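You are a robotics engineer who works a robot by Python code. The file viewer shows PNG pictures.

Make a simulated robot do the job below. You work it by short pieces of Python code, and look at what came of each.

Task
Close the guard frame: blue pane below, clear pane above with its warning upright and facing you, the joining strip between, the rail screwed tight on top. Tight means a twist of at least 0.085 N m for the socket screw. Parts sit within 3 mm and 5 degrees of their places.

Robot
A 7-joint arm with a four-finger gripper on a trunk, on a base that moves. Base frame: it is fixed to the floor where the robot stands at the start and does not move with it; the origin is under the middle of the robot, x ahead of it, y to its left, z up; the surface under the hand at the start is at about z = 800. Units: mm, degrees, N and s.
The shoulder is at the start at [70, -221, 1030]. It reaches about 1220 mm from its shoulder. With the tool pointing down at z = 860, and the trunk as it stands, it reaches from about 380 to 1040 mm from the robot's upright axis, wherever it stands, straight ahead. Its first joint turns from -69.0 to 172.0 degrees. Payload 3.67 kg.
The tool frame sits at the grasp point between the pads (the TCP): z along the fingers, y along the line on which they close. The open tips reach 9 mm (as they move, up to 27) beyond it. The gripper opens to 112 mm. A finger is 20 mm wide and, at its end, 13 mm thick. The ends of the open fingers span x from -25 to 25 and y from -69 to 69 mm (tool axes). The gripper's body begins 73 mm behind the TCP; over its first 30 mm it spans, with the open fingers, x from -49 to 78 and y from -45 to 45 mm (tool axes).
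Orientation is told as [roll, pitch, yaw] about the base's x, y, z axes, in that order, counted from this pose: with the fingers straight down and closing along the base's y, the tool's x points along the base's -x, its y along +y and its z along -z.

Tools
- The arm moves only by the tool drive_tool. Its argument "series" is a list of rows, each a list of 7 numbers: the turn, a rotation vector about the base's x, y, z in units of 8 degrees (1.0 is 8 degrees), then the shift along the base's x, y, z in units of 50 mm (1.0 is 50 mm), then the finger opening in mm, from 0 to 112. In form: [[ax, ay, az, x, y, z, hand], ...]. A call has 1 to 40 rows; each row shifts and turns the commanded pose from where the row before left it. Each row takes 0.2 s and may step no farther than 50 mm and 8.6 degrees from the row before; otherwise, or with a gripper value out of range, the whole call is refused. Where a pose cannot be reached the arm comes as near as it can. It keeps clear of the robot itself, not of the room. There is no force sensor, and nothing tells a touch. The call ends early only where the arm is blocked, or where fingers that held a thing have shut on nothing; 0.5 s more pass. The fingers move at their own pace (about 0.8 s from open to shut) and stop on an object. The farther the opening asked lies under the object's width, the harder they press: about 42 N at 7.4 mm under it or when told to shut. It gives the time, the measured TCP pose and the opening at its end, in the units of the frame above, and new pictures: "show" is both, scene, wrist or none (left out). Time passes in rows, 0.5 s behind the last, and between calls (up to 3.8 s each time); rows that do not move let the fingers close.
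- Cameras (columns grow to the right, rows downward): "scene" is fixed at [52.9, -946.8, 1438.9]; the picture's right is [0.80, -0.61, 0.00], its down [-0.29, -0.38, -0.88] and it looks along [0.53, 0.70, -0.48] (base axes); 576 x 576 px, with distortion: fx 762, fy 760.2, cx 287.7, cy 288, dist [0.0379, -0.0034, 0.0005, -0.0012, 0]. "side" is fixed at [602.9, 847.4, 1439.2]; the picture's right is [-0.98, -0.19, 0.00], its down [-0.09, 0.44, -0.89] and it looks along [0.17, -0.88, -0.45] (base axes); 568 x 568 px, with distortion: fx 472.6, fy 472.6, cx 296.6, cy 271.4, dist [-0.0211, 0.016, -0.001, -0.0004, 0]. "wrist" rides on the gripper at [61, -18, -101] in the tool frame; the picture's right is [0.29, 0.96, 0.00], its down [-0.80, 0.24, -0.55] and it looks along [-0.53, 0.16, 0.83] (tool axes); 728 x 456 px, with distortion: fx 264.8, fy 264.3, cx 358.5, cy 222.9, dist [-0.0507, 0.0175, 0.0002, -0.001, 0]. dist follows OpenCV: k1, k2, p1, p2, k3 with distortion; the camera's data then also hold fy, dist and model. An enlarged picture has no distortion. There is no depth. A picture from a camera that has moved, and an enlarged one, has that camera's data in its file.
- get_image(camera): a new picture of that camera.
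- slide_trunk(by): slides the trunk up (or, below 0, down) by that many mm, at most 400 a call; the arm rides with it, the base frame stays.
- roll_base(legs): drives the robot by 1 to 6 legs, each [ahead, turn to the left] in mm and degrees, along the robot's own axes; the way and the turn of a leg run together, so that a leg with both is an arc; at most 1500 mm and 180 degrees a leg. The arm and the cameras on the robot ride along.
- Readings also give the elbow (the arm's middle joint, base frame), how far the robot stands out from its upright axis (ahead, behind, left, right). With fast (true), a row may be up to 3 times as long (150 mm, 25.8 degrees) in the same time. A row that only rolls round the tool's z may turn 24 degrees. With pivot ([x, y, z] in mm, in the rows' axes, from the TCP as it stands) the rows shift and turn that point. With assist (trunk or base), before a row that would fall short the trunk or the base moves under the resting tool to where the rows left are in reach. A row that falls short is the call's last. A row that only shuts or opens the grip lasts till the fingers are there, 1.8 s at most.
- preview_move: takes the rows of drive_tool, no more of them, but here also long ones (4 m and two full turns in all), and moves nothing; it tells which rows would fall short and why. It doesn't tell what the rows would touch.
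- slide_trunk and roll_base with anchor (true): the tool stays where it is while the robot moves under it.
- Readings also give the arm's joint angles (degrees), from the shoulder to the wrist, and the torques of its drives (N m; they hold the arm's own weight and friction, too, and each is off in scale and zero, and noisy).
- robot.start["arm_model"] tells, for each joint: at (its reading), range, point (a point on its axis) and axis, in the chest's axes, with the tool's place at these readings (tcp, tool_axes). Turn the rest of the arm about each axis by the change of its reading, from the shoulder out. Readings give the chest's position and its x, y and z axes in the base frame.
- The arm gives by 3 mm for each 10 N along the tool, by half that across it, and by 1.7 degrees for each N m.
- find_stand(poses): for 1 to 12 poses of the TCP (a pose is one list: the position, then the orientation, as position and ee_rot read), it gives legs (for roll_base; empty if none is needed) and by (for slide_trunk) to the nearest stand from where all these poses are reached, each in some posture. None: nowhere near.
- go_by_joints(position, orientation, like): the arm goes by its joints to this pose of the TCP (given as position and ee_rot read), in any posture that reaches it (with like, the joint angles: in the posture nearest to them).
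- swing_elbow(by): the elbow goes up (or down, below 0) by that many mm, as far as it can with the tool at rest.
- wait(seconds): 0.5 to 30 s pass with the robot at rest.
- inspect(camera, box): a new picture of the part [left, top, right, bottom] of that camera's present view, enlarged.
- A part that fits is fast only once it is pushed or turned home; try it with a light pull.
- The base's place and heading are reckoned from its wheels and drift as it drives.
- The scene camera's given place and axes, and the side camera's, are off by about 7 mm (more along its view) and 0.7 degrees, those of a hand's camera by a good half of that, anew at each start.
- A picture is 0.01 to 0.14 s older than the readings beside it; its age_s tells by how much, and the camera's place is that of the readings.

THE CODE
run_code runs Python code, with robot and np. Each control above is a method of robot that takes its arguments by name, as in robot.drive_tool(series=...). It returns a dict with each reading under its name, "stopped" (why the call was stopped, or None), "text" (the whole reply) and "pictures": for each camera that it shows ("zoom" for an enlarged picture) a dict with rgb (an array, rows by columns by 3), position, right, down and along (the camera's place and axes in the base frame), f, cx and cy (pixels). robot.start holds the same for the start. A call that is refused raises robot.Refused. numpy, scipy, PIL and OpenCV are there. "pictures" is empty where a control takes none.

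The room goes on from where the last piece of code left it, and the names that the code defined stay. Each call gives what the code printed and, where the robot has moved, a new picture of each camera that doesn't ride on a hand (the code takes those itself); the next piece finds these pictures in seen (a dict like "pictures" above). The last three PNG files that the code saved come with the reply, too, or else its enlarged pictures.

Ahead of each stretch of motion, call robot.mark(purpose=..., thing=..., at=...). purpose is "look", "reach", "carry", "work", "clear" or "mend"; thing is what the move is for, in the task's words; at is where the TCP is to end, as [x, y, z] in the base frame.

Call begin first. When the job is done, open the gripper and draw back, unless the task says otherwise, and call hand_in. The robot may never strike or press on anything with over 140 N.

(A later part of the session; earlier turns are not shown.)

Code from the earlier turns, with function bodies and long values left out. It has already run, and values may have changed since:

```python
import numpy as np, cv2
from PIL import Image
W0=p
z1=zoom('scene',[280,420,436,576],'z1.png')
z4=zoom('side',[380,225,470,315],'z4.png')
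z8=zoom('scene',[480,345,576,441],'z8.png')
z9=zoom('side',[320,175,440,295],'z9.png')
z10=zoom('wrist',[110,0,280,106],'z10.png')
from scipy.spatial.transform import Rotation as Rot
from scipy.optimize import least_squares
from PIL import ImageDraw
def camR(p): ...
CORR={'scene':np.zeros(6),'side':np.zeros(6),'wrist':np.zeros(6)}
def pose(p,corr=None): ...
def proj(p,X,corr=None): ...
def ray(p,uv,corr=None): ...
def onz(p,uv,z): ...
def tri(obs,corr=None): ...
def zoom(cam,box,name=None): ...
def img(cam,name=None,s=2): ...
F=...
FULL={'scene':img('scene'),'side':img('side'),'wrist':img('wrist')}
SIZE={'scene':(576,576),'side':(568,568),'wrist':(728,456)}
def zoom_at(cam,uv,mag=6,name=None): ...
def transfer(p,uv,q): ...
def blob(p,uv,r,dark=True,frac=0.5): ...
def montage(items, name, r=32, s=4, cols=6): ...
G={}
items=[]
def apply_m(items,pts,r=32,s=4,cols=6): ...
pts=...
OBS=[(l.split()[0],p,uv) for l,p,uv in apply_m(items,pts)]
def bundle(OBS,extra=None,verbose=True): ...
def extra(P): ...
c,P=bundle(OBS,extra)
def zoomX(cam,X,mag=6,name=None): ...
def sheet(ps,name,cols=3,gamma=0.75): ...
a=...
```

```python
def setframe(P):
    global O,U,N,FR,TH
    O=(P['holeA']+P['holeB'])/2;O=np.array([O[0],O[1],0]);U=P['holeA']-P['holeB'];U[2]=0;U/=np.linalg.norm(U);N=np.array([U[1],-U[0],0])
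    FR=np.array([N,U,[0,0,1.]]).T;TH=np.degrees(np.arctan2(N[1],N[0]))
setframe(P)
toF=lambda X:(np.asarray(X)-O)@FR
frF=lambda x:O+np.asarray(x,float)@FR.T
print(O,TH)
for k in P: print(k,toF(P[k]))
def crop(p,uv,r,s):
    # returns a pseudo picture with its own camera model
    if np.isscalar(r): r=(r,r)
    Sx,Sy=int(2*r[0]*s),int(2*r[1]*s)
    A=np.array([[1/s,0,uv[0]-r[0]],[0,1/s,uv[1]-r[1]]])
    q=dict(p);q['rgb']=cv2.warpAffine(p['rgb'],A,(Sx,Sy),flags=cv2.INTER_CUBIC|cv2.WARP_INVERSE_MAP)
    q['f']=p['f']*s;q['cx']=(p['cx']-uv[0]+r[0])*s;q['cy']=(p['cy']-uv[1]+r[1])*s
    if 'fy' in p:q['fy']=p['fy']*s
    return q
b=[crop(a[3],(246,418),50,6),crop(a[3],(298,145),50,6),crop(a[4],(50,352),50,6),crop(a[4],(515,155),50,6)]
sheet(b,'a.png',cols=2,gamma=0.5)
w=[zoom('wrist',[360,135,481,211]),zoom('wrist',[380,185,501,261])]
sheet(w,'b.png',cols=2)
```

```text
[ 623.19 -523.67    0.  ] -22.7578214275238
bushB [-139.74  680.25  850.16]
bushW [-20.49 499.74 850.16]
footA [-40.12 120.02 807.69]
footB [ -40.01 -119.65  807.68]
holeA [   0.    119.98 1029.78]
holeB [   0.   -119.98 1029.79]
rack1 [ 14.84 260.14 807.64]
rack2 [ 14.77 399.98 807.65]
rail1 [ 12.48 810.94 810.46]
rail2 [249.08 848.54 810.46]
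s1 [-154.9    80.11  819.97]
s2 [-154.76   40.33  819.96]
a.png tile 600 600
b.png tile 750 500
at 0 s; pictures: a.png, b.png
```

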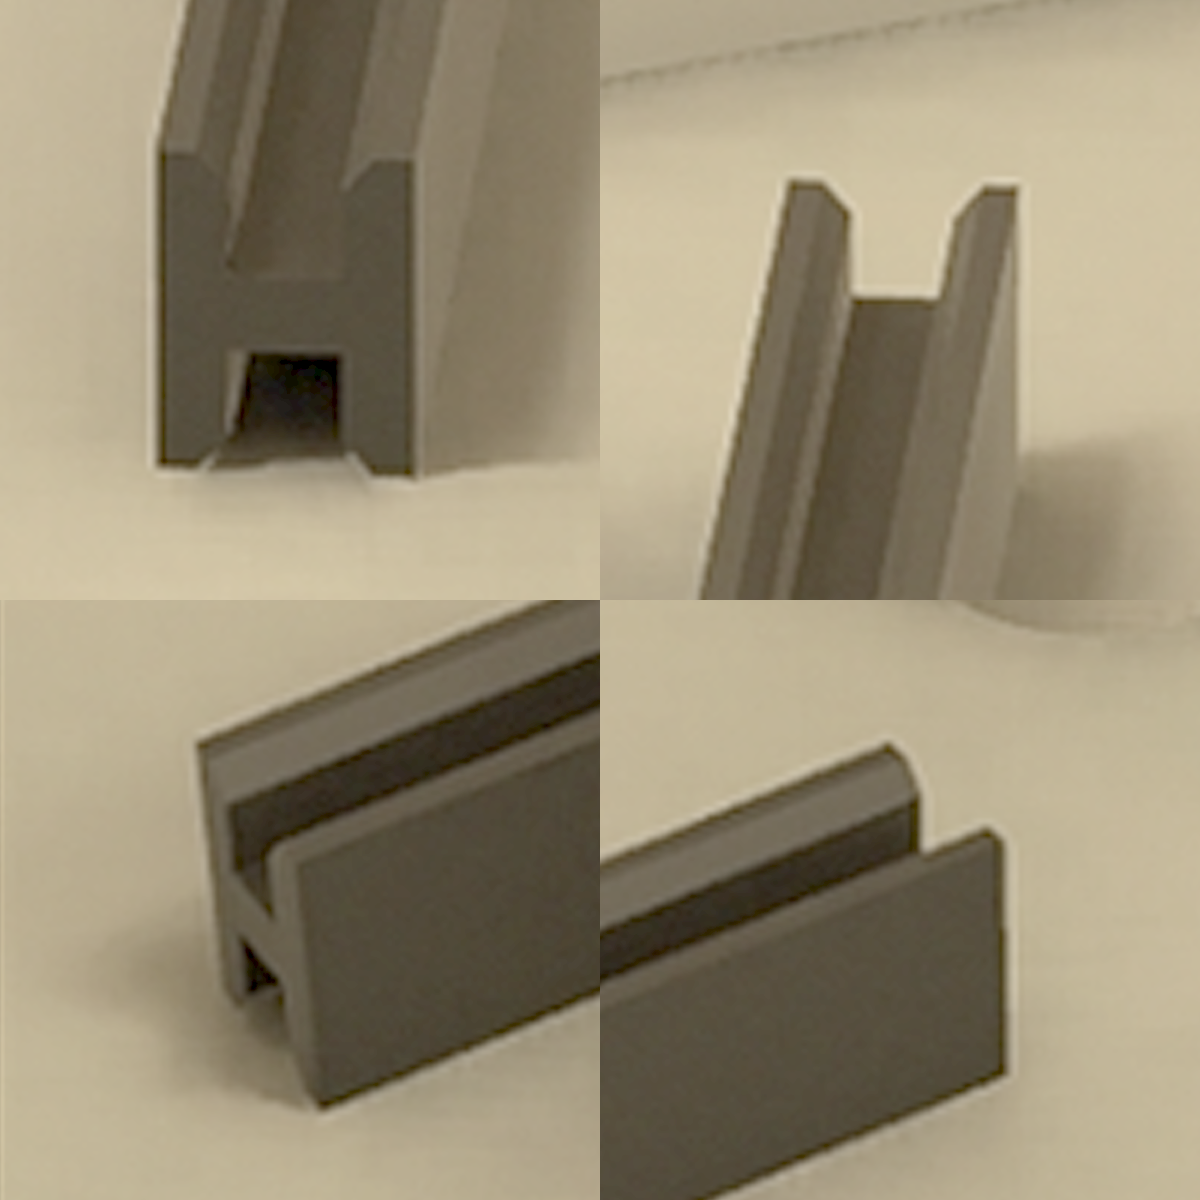

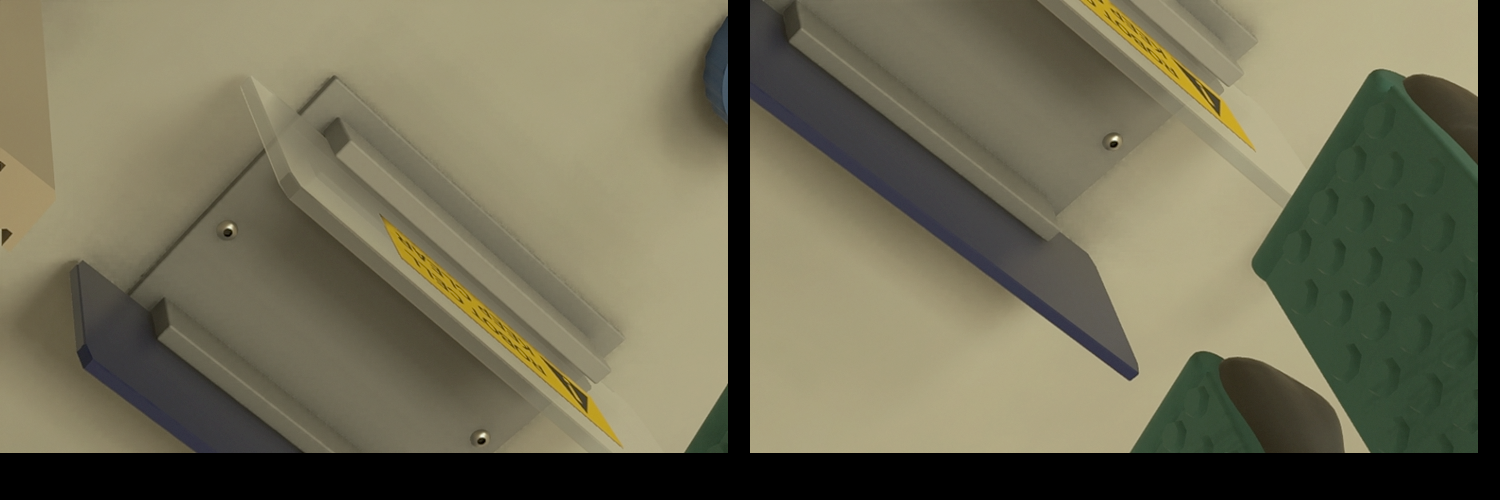

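```python
T={
'st near L top':[(b[0],(160,152)),(b[3],(403,240))],
'st near R top':[(b[0],(415,158)),(b[3],(290,142))],
'st near L bot':[(b[0],(160,468)),(b[3],(407,472))],
'st far L top':[(b[1],(190,180)),(b[2],(297,253))],
'st far R top':[(b[1],(417,187)),(b[2],(197,144))],
'blue far front':[(a[2],(75,234)),(a[0],(413,109)),(w[1],(388,373))],
'blue far back':[(a[2],(67,232)),(a[0],(426,107)),(w[1],(381,380))],
'blue near front':[(a[2],(336,60)),(w[0],(92,360))],
'blue near back':[(a[2],(329,58)),(w[0],(86,368))],
'clear near front':[(a[0],(369,443)),(w[0],(300,189))],
'clear near back':[(a[0],(384,440)),(w[0],(291,199))],
'clear far front':[(a[0],(101,64)),(a[2],(258,229))],
'key tip':[(z1,(181,407)),(a[5],(244,309))],
}
R_={}
for k,o in T.items():
    X,e=tri(o);R_[k]=X;print(k,X,toF(X),e)
kz=[crop(a[5],(275,268),60,5),zoom('scene',[300,480,396,576]),zoom('wrist',[330,0,451,76])]
sheet(kz,'a.png',cols=3,gamma=0.6)
pz=[crop(a[2],(80,245),50,6),crop(a[2],(80,380),50,6),crop(a[2],(260,240),50,6),crop(a[2],(260,440),50,6),crop(a[1],(285,125),50,6),crop(a[1],(270,460),50,6)]
sheet(pz,'b.png',cols=3,gamma=0.8)
```

```text
st near L top [790.7    4.71 818.1 ] [-49.93 552.04 818.1 ] [0.1 0.1]
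st near R top [799.92  -4.02 818.27] [-38.06 547.56 818.27] [0.03 0.03]
st near L bot [790.62   4.7  800.37] [-50.   552.   800.37] [0.16 0.16]
st far L top [926.43 147.9  818.56] [ 19.85 736.59 818.56] [0.24 0.24]
st far R top [935.82 139.48 818.29] [ 31.75 732.46 818.29] [0.04 0.04]
blue far front [ 844.08 -146.36  884.8 ] [ 57.74 433.38 884.8 ] [0.14 0.05 0.12]
blue far back [ 847.81 -147.47  884.78] [ 61.61 433.8  884.78] [0.08 0.16 0.16]
blue near front [ 763.84 -337.    884.7 ] [ 57.48 226.55 884.7 ] [0.49 0.49]
blue near back [ 767.22 -338.    884.93] [ 60.99 226.93 884.93] [0.39 0.39]
clear near front [ 682.05 -302.08  909.49] [-31.45 227.11 909.49] [0.22 0.22]
clear near back [ 685.57 -303.4   909.61] [-27.69 227.25 909.61] [0.16 0.16]
clear far front [ 761.08 -113.22  911.98] [-31.63 431.84 911.98] [1.36 1.36]
key tip [ 448.1  -501.    814.66] [-170.24  -46.82  814.66] [0.08 0.08]
a.png tile 750 600
b.png tile 600 600
at 0 s; pictures: b.png
```

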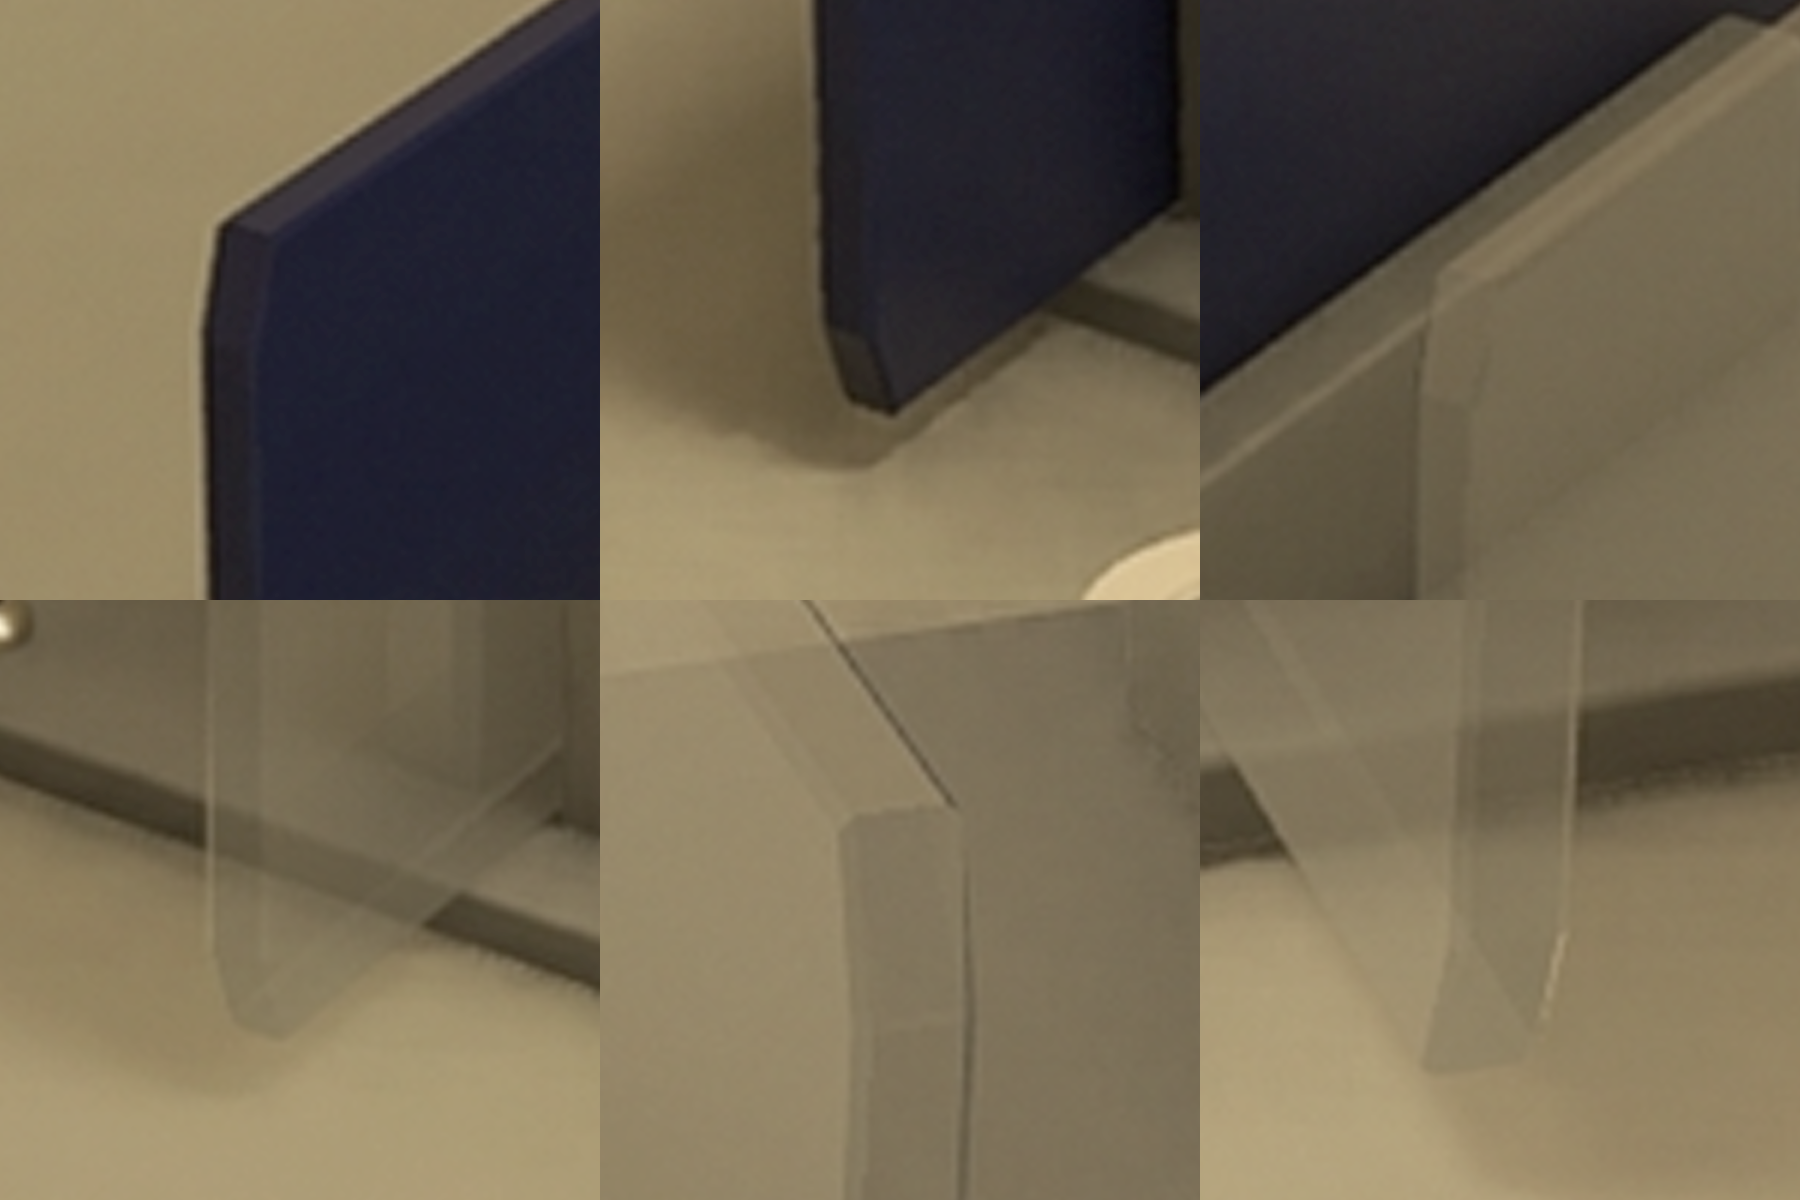

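View /workdir/runs/start0/a.png

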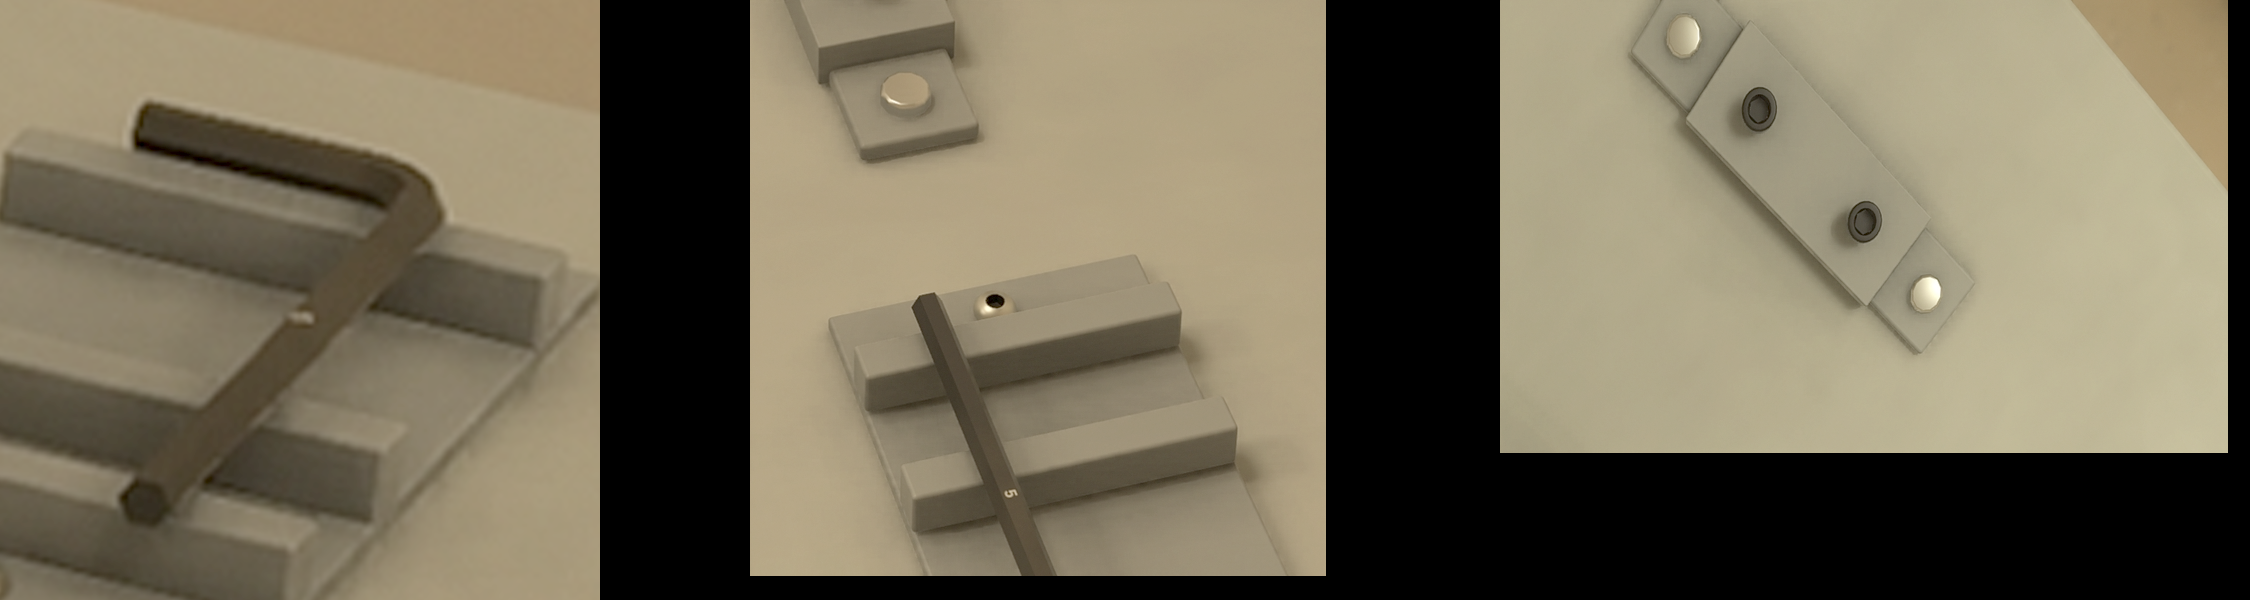

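```python
def onF(p,uv,axis,val):
    t,d=ray(p,uv);t=toF(t);d=d@FR;return t+d*(val-t[axis])/d[axis]
print('blue', onF(pz[0],(255,350),0,57.7),onF(pz[1],(265,338),0,57.7),onF(pz[1],(292,415),0,57.7))
print('clear',onF(pz[2],(275,285),0,-31.5),onF(pz[2],(265,405),0,-31.5),onF(pz[3],(283,440),0,-32),onF(pz[4],(270,432),0,-31.5),onF(pz[5],(235,474),0,-32),onF(pz[5],(325,462),0,-28))
print('key',onF(kz[0],(143,502),2,814.6),onF(kz[0],(143,128),2,814.6),onF(kz[0],(385,177),2,814.6),onF(kz[0],(415,215),2,814.6))
print('postB top')
for uv in [(243,150),(278,143),(273,176),(227,161),(311,147),(386,259),(375,296),(414,288)]: print(uv,onF(z8,uv,2,1029.8))
print('bottom rail',onF(z10,(564,175),1,-100),onF(z10,(553,189),1,-100),onF(z9,(316,316),1,-100))
print('table edge',onF(FULL['scene'],(167,211),2,800),onF(FULL['scene'],(279,575),2,800),onF(FULL['side'],(464,258),2,800),onF(FULL['side'],(38,394),2,800))
print('rail', onz(a[3],(129,57),810.4),onz(a[3],(173,97),810.4),onz(a[3],(175,121),800.3))
print('holder', tri([(z1,(117,250)),(z4,(262,320))]),onF(kz[1],(68,47),2,810),onF(kz[1],(70,80),2,800))
g=[zoom('side',[345,50,440,145]),zoom('scene',[330,0,490,160])]
sheet(g,'c.png',gamma=0.55)
poses=[[805.6,-242.2,892,0,0,67.2],[623,-523.7,1130,0,0,67.2],[623,-523.7,920,0,0,67.2],[863,72,830,0,0,46.5],[1064.8,190.9,826,0,0,-13.7],[1064.8,190.9,950,0,0,-13.7],[496,-426,840,0,0,67],[577,-634,1070,0,0,67],[670,-413,1070,0,0,67]]
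print(robot.find_stand(poses=poses)['text'])
```

```text
blue [ 57.7  435.64 876.85] [ 57.7  436.64 813.15] [ 57.7  433.65 805.26]
clear [-31.5  434.93 910.66] [-31.5  436.01 902.2 ] [-32.   433.05 804.85] [-31.5  225.06 901.65] [-32.   226.78 805.06] [-28.   227.23 804.59]
key [-169.87  -47.48  814.6 ] [-137.53 -138.85  814.6 ] [-163.7  -140.67  814.6 ] [-169.66 -132.74  814.6 ]
postB top
(243, 150) [  -3.11 -100.64 1029.8 ]
(278, 143) [   3.15 -100.38 1029.8 ]
(273, 176) [  -2.25 -108.21 1029.8 ]
(227, 161) [  -7.04 -102.66 1029.8 ]
(311, 147) [   7.55 -102.75 1029.8 ]
(386, 259) [   2.88 -132.2  1029.8 ]
(375, 296) [  -3.71 -140.05 1029.8 ]
(414, 288) [   2.96 -139.83 1029.8 ]
bottom rail [  -1.72 -100.    838.27] [   4.1  -100.    842.68] [   0.96 -100.    839.51]
table edge [-228.41  933.04  800.  ] [-234.17  -78.11  800.  ] [-228.46 -201.11  800.  ] [292.28 934.81 800.  ]
rail [932.8  241.49 810.4 ] [923.58 203.8  810.4 ] [925.49 205.35 800.3 ]
holder (array([ 477.28, -436.86,  812.35]), array([1., 1.])) [-168.86   25.35  810.  ] [-168.     26.68  800.  ]
c.png tile 600 600
legs: [[0.0, 45.0], [318.2, 0.0], [0.0, -45.0]]
by: 0.0
at 0 s; pictures: scene, side, c.png
```

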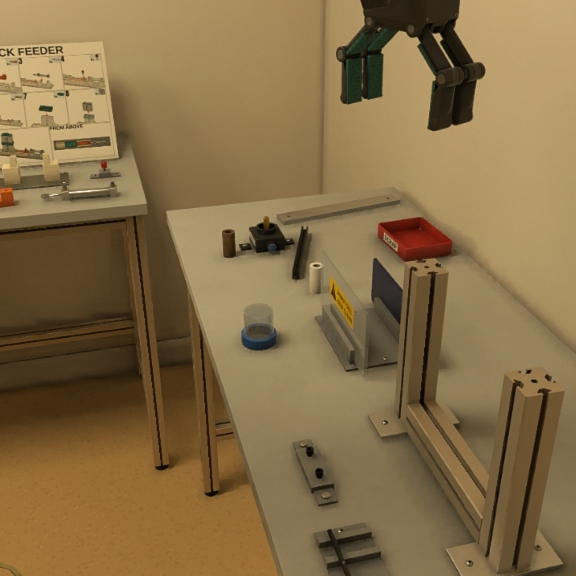

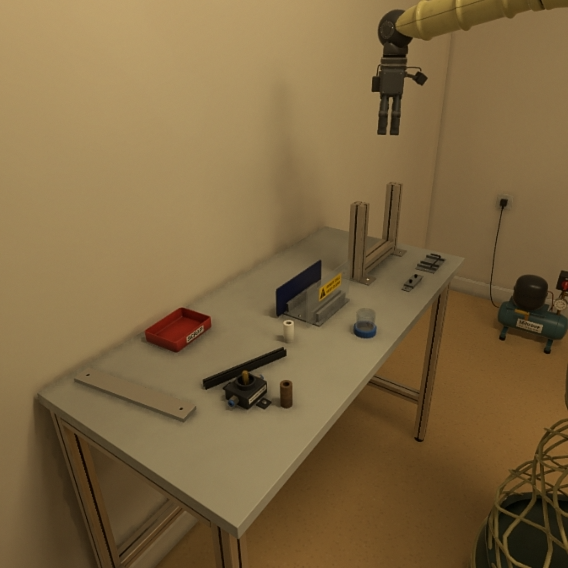

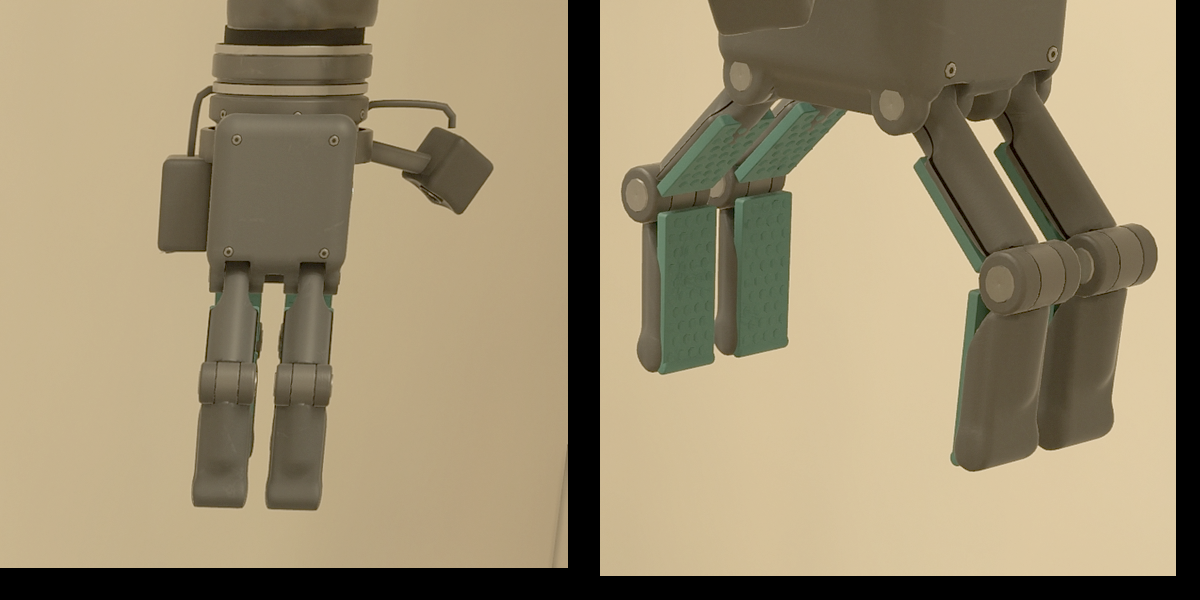

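```python
AM=robot.start['arm_model']
q0=np.array(AM['at']);RNG=np.array(AM['range']);PT=np.array(AM['point']);AX=np.array(AM['axis']);AX=AX/np.linalg.norm(AX,axis=1)[:,None]
R0=np.diag([-1.,1,-1])
def rotm(e): return Rot.from_euler('xyz',e,degrees=True).as_matrix()@R0
def fk(q):
    R=np.eye(3);t=np.zeros(3);ps=[];ax=[]
    for i in range(7):
        ps.append(R@PT[i]+t);ax.append(R@AX[i])
        Ri=Rot.from_rotvec(AX[i]*np.radians(q[i]-q0[i])).as_matrix()
        t=t+R@(PT[i]-Ri@PT[i]);R=R@Ri
    p=R@np.array(AM['tcp'])+t
    J=np.array([np.r_[np.cross(a_,p-p_)/500,a_] for a_,p_ in zip(ax,ps)]).T
    return p,R@np.array(AM['tool_axes']).T,J,np.array(ps)
def ik(q,p,R,n=150,k=0.02):
    q=q.copy()
    for i in range(n):
        pp,RR,J,ps=fk(q)
        e=np.r_[(p-pp)/500,Rot.from_matrix(R@RR.T).as_rotvec()];en=np.linalg.norm(e)
        if en>0.05:e*=0.05/en
        Ji=J.T@np.linalg.inv(J@J.T+1e-4*np.eye(6))
        s=(q-RNG.mean(1))/(np.ptp(RNG,axis=1)/2)
        q=np.clip(q+np.degrees(Ji@e-(np.eye(7)-Ji@J)@(k*s**5)),RNG[:,0],RNG[:,1])
    return q,en
seq=[('blue',[805.6,-242.2,892],67.2),('over',[623,-523.7,1150],67.2),('down',[623,-523.7,920],67.2),('strip',[863,72,830],46.5),('rail',[1064.8,190.9,826],-13.7),('top',[623,-523.7,1056],67.2),('s2',[496,-426,840],67),('B',[577,-634,1070],67),('s1',[511,-390,840],67),('A',[670,-413,1070],67)]
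for L,th in [(130,15),(100,22),(60,30),(0,35)]:
    t=np.radians(th);bp=np.array([L/t*np.sin(t),L/t*(1-np.cos(t)),1029.6]);Rb=Rot.from_euler('z',t).as_matrix()
    print(L,th,'hand',Rb@np.array(AM['tcp'])+bp);q=q0.copy()
    for nme,p,y in seq:
        q,e=ik(q,Rb.T@(np.array(p)-bp),Rb.T@rotm([0,0,y]));print('  ',nme,q.round(0),round(e,3),(Rb@fk(q)[3][3]+bp).round(0))
```

```text
130 15 hand [ 819.63 -228.68 1238.  ]
   blue [157.   9. -19. 120.  -1. -35. -73.] 0.0 [ 503. -211. 1486.]
   over [ 161.   -6.  -73.  114.   22.  -68. -133.] 0.0 [ 421. -112. 1519.]
   down [ 156.    8.  -63.  126.   28.  -39. -137.] 0.0 [ 491. -221. 1492.]
   strip [143. -13.  -1. 106.  18. -37. -39.] 0.0 [ 549.   17. 1412.]
   rail [122. -12.  -2.  63.   9. -59.  33.] 0.0 [ 663.   41. 1266.]
   top [ 166.    1.  -65.  120.   16.  -54. -126.] 0.0 [ 400. -179. 1530.]
   s2 [ 168.   12.  -60.  144.   17.  -16. -129.] 0.121 [ 410. -285. 1515.]
   B [ 160.    6.  -79.  113.   22.  -59. -142.] 0.0 [ 455. -222. 1508.]
   s1 [ 165.    9.  -55.  144.   28.  -16. -134.] 0.17 [ 430. -242. 1516.]
   A [ 159.  -12.  -61.  123.   28.  -60. -125.] 0.0 [ 428.  -56. 1505.]
100 22 hand [ 813.45 -140.57 1238.  ]
   blue [157.  12. -28. 119.   1. -36. -77.] 0.0 [ 501. -192. 1483.]
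   over [ 159.   -2.  -81.  111.   22.  -69. -134.] 0.0 [ 429. -107. 1515.]
   down [ 156.   12.  -71.  124.   30.  -41. -139.] 0.0 [ 499. -207. 1482.]
   strip [141. -12. -12. 106.  27. -39. -48.] 0.0 [ 533.   66. 1402.]
   rail [120. -10. -15.  63.  21. -60.  26.] 0.0 [ 644.   88. 1257.]
   top [ 163.    4.  -74.  118.   18.  -55. -129.] 0.0 [ 418. -163. 1522.]
   s2 [ 168.   15.  -69.  144.   21.  -17. -134.] 0.05 [ 416. -269. 1510.]
   B [ 159.   11.  -87.  110.   24.  -60. -144.] 0.0 [ 465. -215. 1499.]
   s1 [ 165.   12.  -63.  144.   30.  -18. -138.] 0.102 [ 435. -230. 1510.]
   A [ 155.   -8.  -70.  121.   30.  -61. -128.] 0.0 [ 445.  -40. 1496.]
60 30 hand [ 788.43  -43.   1238.  ]
   blue [157.  15. -38. 116.   4. -37. -81.] 0.0 [ 497. -170. 1476.]
   over [ 158.    4.  -89.  108.   23.  -69. -134.] 0.0 [ 431. -104. 1508.]
   down [ 155.   16.  -79.  121.   32.  -43. -141.] 0.0 [ 504. -192. 1469.]
   strip [136. -12. -26. 105.  39. -44. -59.] 0.0 [ 512.  126. 1376.]
   rail [116.  -7. -31.  61.  35. -64.  18.] 0.0 [ 622.  137. 1228.]
   top [ 161.    8.  -83.  115.   22.  -57. -132.] 0.0 [ 431. -149. 1510.]
   s2 [ 167.   17.  -77.  143.   26.  -20. -139.] 0.0 [ 421. -248. 1502.]
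   B [ 158.   16.  -95.  106.   26.  -62. -145.] 0.0 [ 470. -207. 1487.]
   s1 [ 164.   15.  -72.  144.   33.  -20. -141.] 0.01 [ 439. -209. 1502.]
   A [ 152.   -2.  -79.  118.   32.  -62. -130.] 0.0 [ 455.  -29. 1486.]
0 35 hand [ 733.43    5.59 1238.  ]
   blue [155.  19. -42. 110.   5. -40. -81.] 0.0 [ 479. -165. 1459.]
   over [ 157.    8.  -90.  104.   25.  -71. -131.] 0.0 [ 407. -113. 1500.]
   down [ 153.   19.  -81.  116.   35.  -46. -139.] 0.0 [ 487. -182. 1452.]
   strip [130. -10. -36.  98.  44. -50. -62.] 0.0 [ 485.  150. 1340.]
   rail [109.  -1. -42.  49.  43. -72.  17.] 0.0 [ 603.  136. 1171.]
   top [ 159.   11.  -85.  110.   23.  -59. -130.] 0.0 [ 413. -150. 1498.]
   s2 [ 164.   19.  -78.  139.   31.  -23. -139.] 0.0 [ 412. -226. 1491.]
   B [ 157.   19.  -97.  103.   29.  -64. -143.] 0.0 [ 453. -205. 1472.]
   s1 [ 160.   16.  -73.  140.   39.  -24. -142.] 0.0 [ 430. -181. 1488.]
   A [ 149.    2.  -81.  113.   34.  -64. -128.] 0.0 [ 438.  -31. 1472.]
at 0 s; pictures: none, as the robot has not moved
```

```python
CMD={'p':np.array([605.0,-417.8,1237.1]),'R':rotm([0,0,0]),'g':112.}
LAST=robot.start;LOG=[]
def state(r):
    print('t',r.get('time'),'pos',r['position'],'F',toF(r['position']),'rot',r['ee_rot'],'grip',r['grip_width'],'stopped',r['stopped'])
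    print('  cmd-pos',CMD['p']-np.array(r['position']),'q',r['joint angles'],'tq',r['joint torques'],'chest',r['chest position'])
def plan(wps,vmax=45,wmax=8.0,blend=40,ease=True,nmin=1):
    # wps: list of (pos, R or euler or None, grip or None)
    Ps=[CMD['p']];Rs=[CMD['R']];Gs=[CMD['g']]
    for p,R,g in wps:
        Ps.append(np.array(p,float));Rs.append(Rs[-1] if R is None else (rotm(R) if np.ndim(R)==1 else R));Gs.append(Gs[-1] if g is None else g)
    rv=[Rot.from_matrix(Rs[i+1]@Rs[i].T).as_rotvec() for i in range(len(wps))]
    d=[max(np.linalg.norm(Ps[i+1]-Ps[i])/vmax,np.degrees(np.linalg.norm(rv[i]))/wmax,1e-3) for i in range(len(wps))]
    S=np.r_[0,np.cumsum(d)];T=S[-1]
    n=max(int(np.ceil(T)),nmin)
    while True:
        v=np.array([min(1,(i+1)/2.5,(n-i)/2.5) for i in range(n)]) if ease else np.ones(n)
        if v.sum()/v.max()>=T-1e-9:break
        n+=1
    s=np.r_[0,np.cumsum(v)]/v.sum()*T
    def lin(x): return np.array([np.interp(x,S,[p[k] for p in Ps]) for k in range(3)])
    def pos(x):
        for j in range(1,len(S)-1):
            h=min(blend/vmax,d[j-1]/2,d[j]/2)
            if abs(x-S[j])<h:
                u=(x-S[j]+h)/(2*h);return (1-u)**2*lin(S[j]-h)+2*u*(1-u)*Ps[j]+u*u*lin(S[j]+h)
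        return lin(x)
    def ori(x):
        j=min(np.searchsorted(S,x,side='right')-1,len(d)-1);return Rot.from_rotvec(rv[j]*(x-S[j])/d[j]).as_matrix()@Rs[j]
    return [(pos(x),ori(x),float(np.interp(x,S,Gs))) for x in s[1:]]
def torows(tr):
    p,R=CMD['p'],CMD['R'];rows=[]
    for p2,R2,g in tr:
        rows.append([float(x) for x in np.r_[np.degrees(Rot.from_matrix(R2@R.T).as_rotvec())/8,(p2-p)/50,g]]);p,R=p2,R2
    return rows
def run(tr,quiet=False):
    global LAST
    r=robot.drive_tool(series=torows(tr));LAST=r
    CMD.update(p=tr[-1][0],R=tr[-1][1],g=tr[-1][2]);LOG.append((dict(CMD),r))
    if not quiet: state(r)
    if r['stopped']: print(r['text'])
    return r
def go(wps,**k): return run(plan(wps,**k))
def prev(tr): print(robot.preview_move(series=torows(tr))['text'])
t_,d_=ray(g[0],(493,168));print('cam housing',t_+d_*(-440-t_[1])/d_[1])
YF=90+TH
hov=frF([59.6,330.1,945])
tr=plan([(frF([59.6,330.1,1020]),[0,0,YF],48),(hov,None,44)]);print(len(tr));prev(tr)
robot.mark(purpose='reach',thing='blue pane',at=frF([59.6,330.1,884]).tolist())
run(tr)
W1=img('wrist','w.png')
```

```text
cam housing [ 523.39 -440.   1352.72]
12
every row is in reach
t 3.0 pos [804.4, -241.2, 946.0] F [ 57.83 330.58 946.  ] rot [-0.1, -0.1, 67.6] grip 44.1 stopped None
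  cmd-pos [ 1.45 -1.12 -1.  ] q [144.4, -0.1, -2.2, 92.1, 1.8, -52.2, -70.3] tq [57.36, 1.23, 0.4, -11.55, 0.17, 0.05, 0.02] chest [0.4, -1.0, 1030.1]
at 3 s; pictures: scene, side, w.png
```

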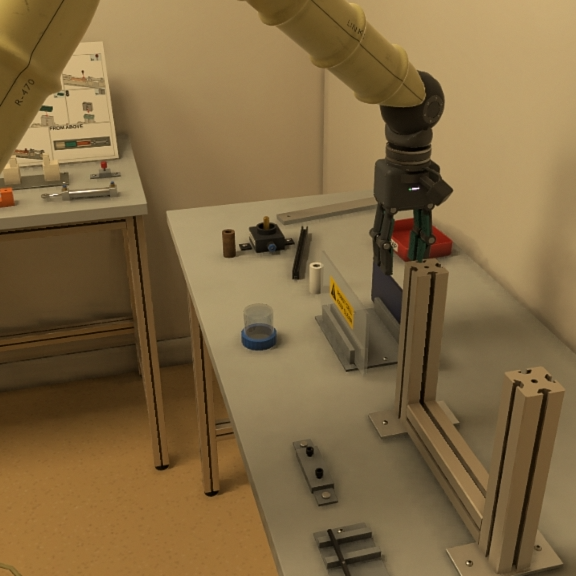

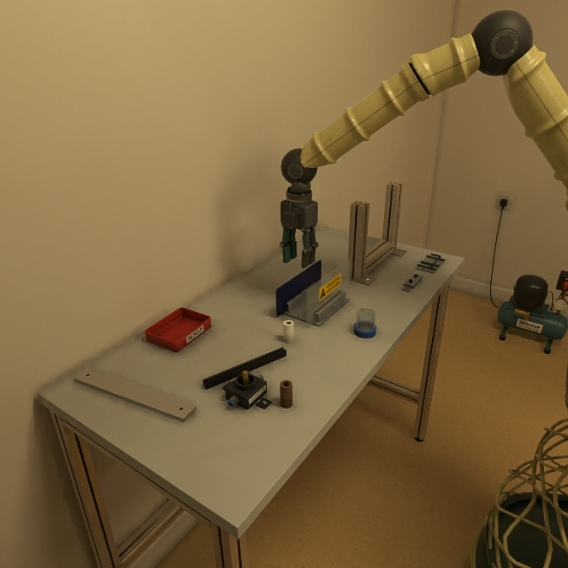

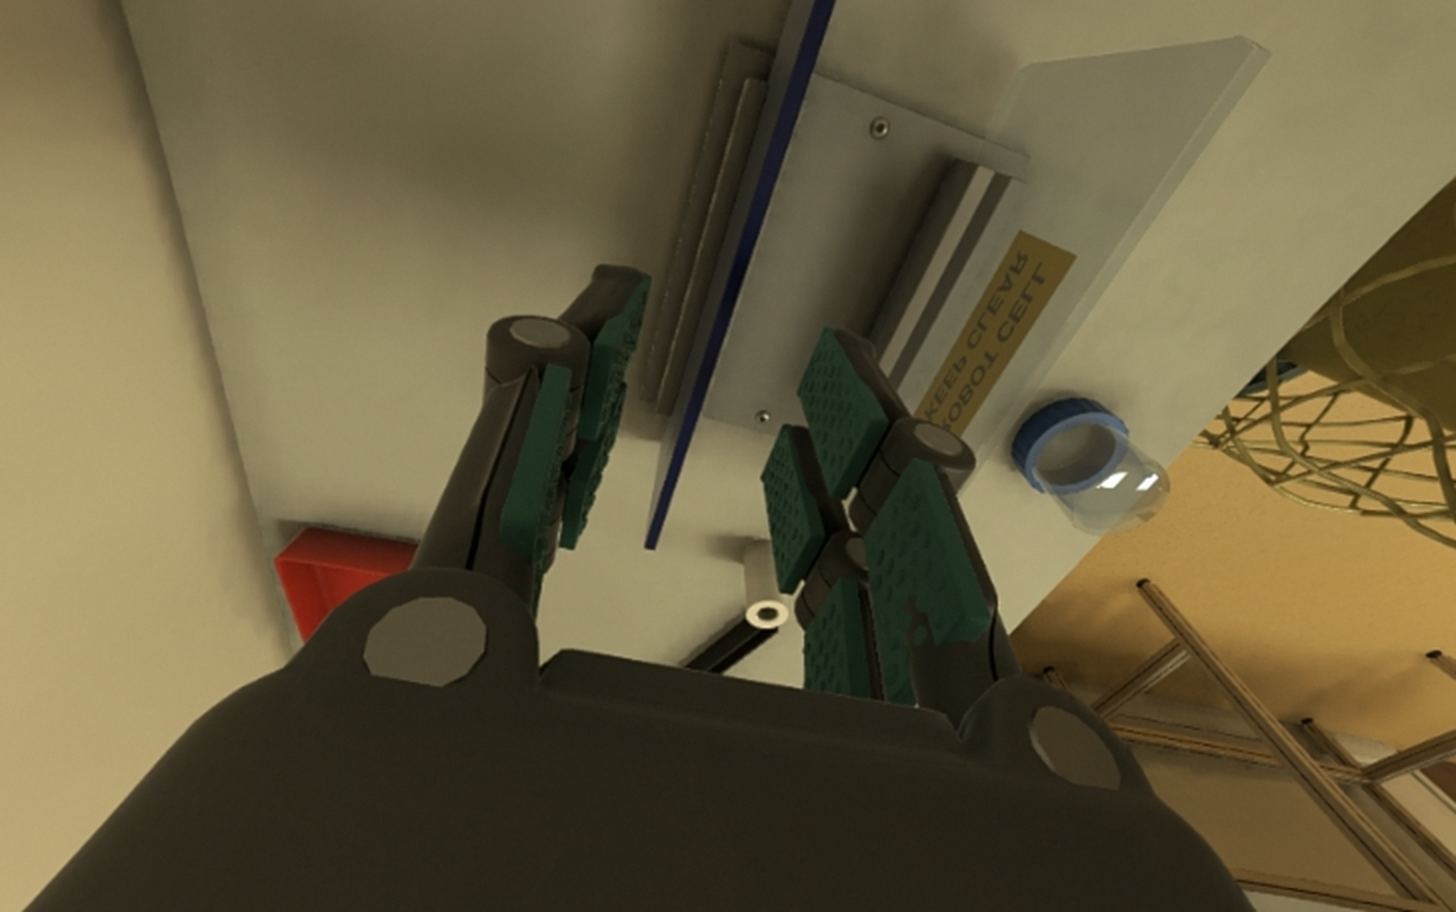

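```python
def toolpose(r): return np.array(r['position'],float),rotm(r['ee_rot'])
POSES={0:toolpose(robot.start),1:toolpose(LAST)}
for n,p,uv in OBS: p['k']=0
for p in g+w+[W0]: p['k']=0
for W,k in ((W0,0),(W1,1)):
    t,R=POSES[k];print(R.T@(W['position']-t),np.degrees(Rot.from_matrix(R.T@camR(W)).as_rotvec()))
def look(cam,pts,k,name='m.png',r=48,s=3,cols=5):
    f=img(cam);it=[]
    for n,X in pts.items():
        z=zoom_at(cam,proj(f,X));z['k']=k;it.append((n+' '+cam,z,proj(z,X)))
    if name: montage(it,name,r=r,s=s,cols=cols)
    return it
it1=look('wrist',{'rack1':P['rack1'],'rack2':P['rack2'],'bushW':P['bushW'],'bff':R_['blue far front'],'cnf':R_['clear near front']},1)
h1=[zoomX('side',CMD['p']+[0,0,60]),zoomX('scene',CMD['p']+[0,0,55],5)]
for p in h1:p['k']=1
sheet(h1,'c.png',gamma=0.55)
```

```text
[  61.72  -17.   -102.11] [-28.9  -21.36  71.06]
[  60.11  -18.97 -100.77] [-28.95 -21.56  71.16]
c.png tile 600 600
at 3 s; pictures: m.png, c.png
```

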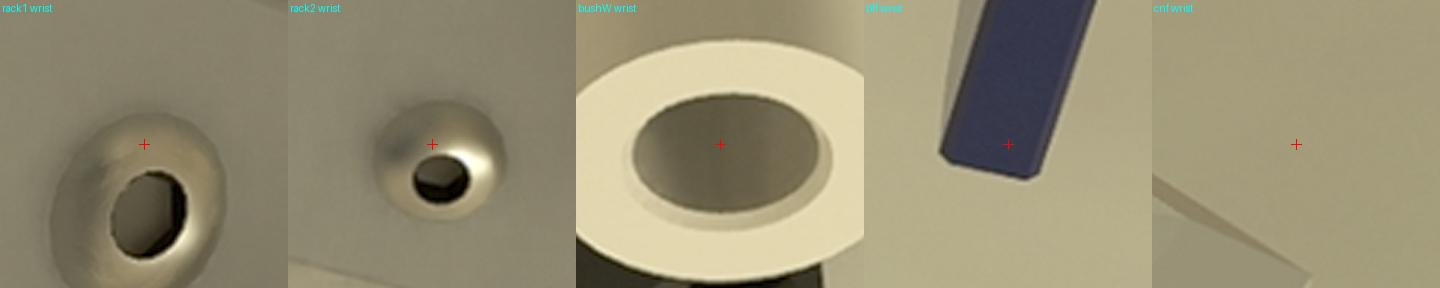

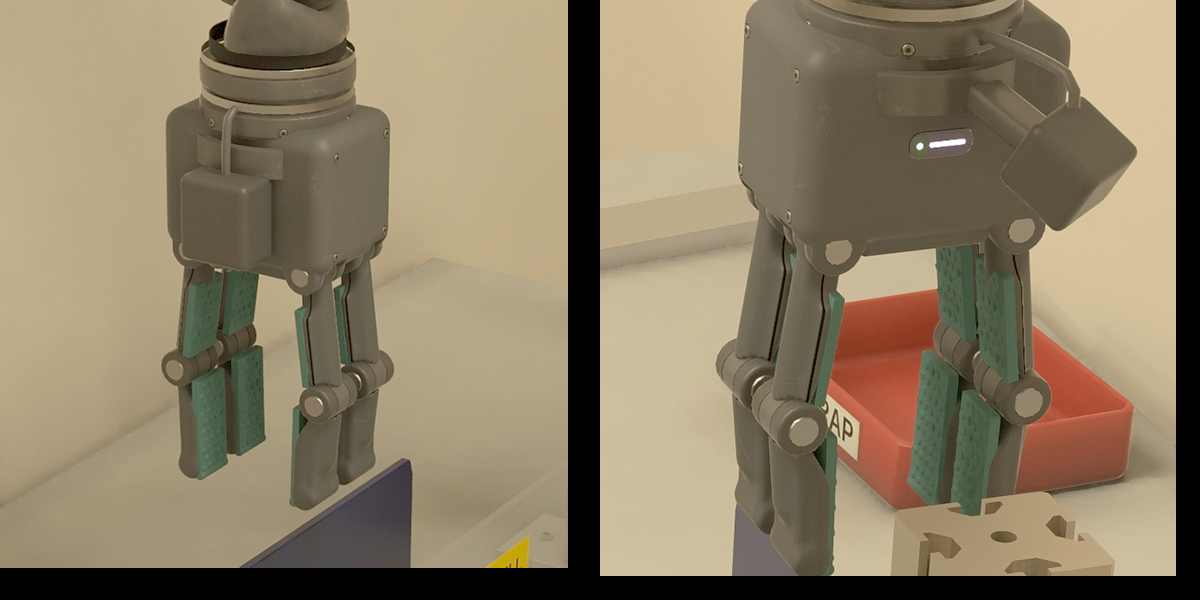

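```python
OBS+=[(l.split()[0],p,uv) for l,p,uv in apply_m(it1[:3],[(149,215),(441,179),(728,160)],r=48,s=3,cols=5)]
H=[('S-+1',g[0],(237,140)),('S++1',g[0],(333,140)),('S-+2',g[0],(228,252)),('S++2',g[0],(324,254)),
('S+-2',g[1],(350,70)),('S--2',g[1],(452,54)),('P++',g[1],(140,75)),('P+-',g[1],(289,105)),
('S-+1',h1[0],(336,158)),('S++1',h1[0],(386,132)),('S-+2',h1[0],(336,259)),('S++2',h1[0],(384,231)),('P-+',h1[0],(300,278)),
('S-+1',h1[1],(147,31)),('S++1',h1[1],(196,74)),('S-+2',h1[1],(140,169)),('S++2',h1[1],(188,216)),('P++',h1[1],(238,252)),('P+-',h1[1],(421,231)),
('K1++',h1[1],(202,432)),('K1+-',h1[1],(428,402)),('K1-+',h1[0],(313,406)),('K1--',h1[0],(174,370))]
montage(H,'m.png',r=20,s=6,cols=6)
W1['k']=1
hw=[zoom_at('wrist',(212,320),4),zoom_at('wrist',(537,374),4),zoom_at('wrist',(268,166)),zoom_at('wrist',(467,220))]
for p in hw:p['k']=1
sheet(hw,'c.png',cols=2,gamma=0.6)
```

```text
c.png tile 750 500
at 3 s; pictures: m.png, c.png
```

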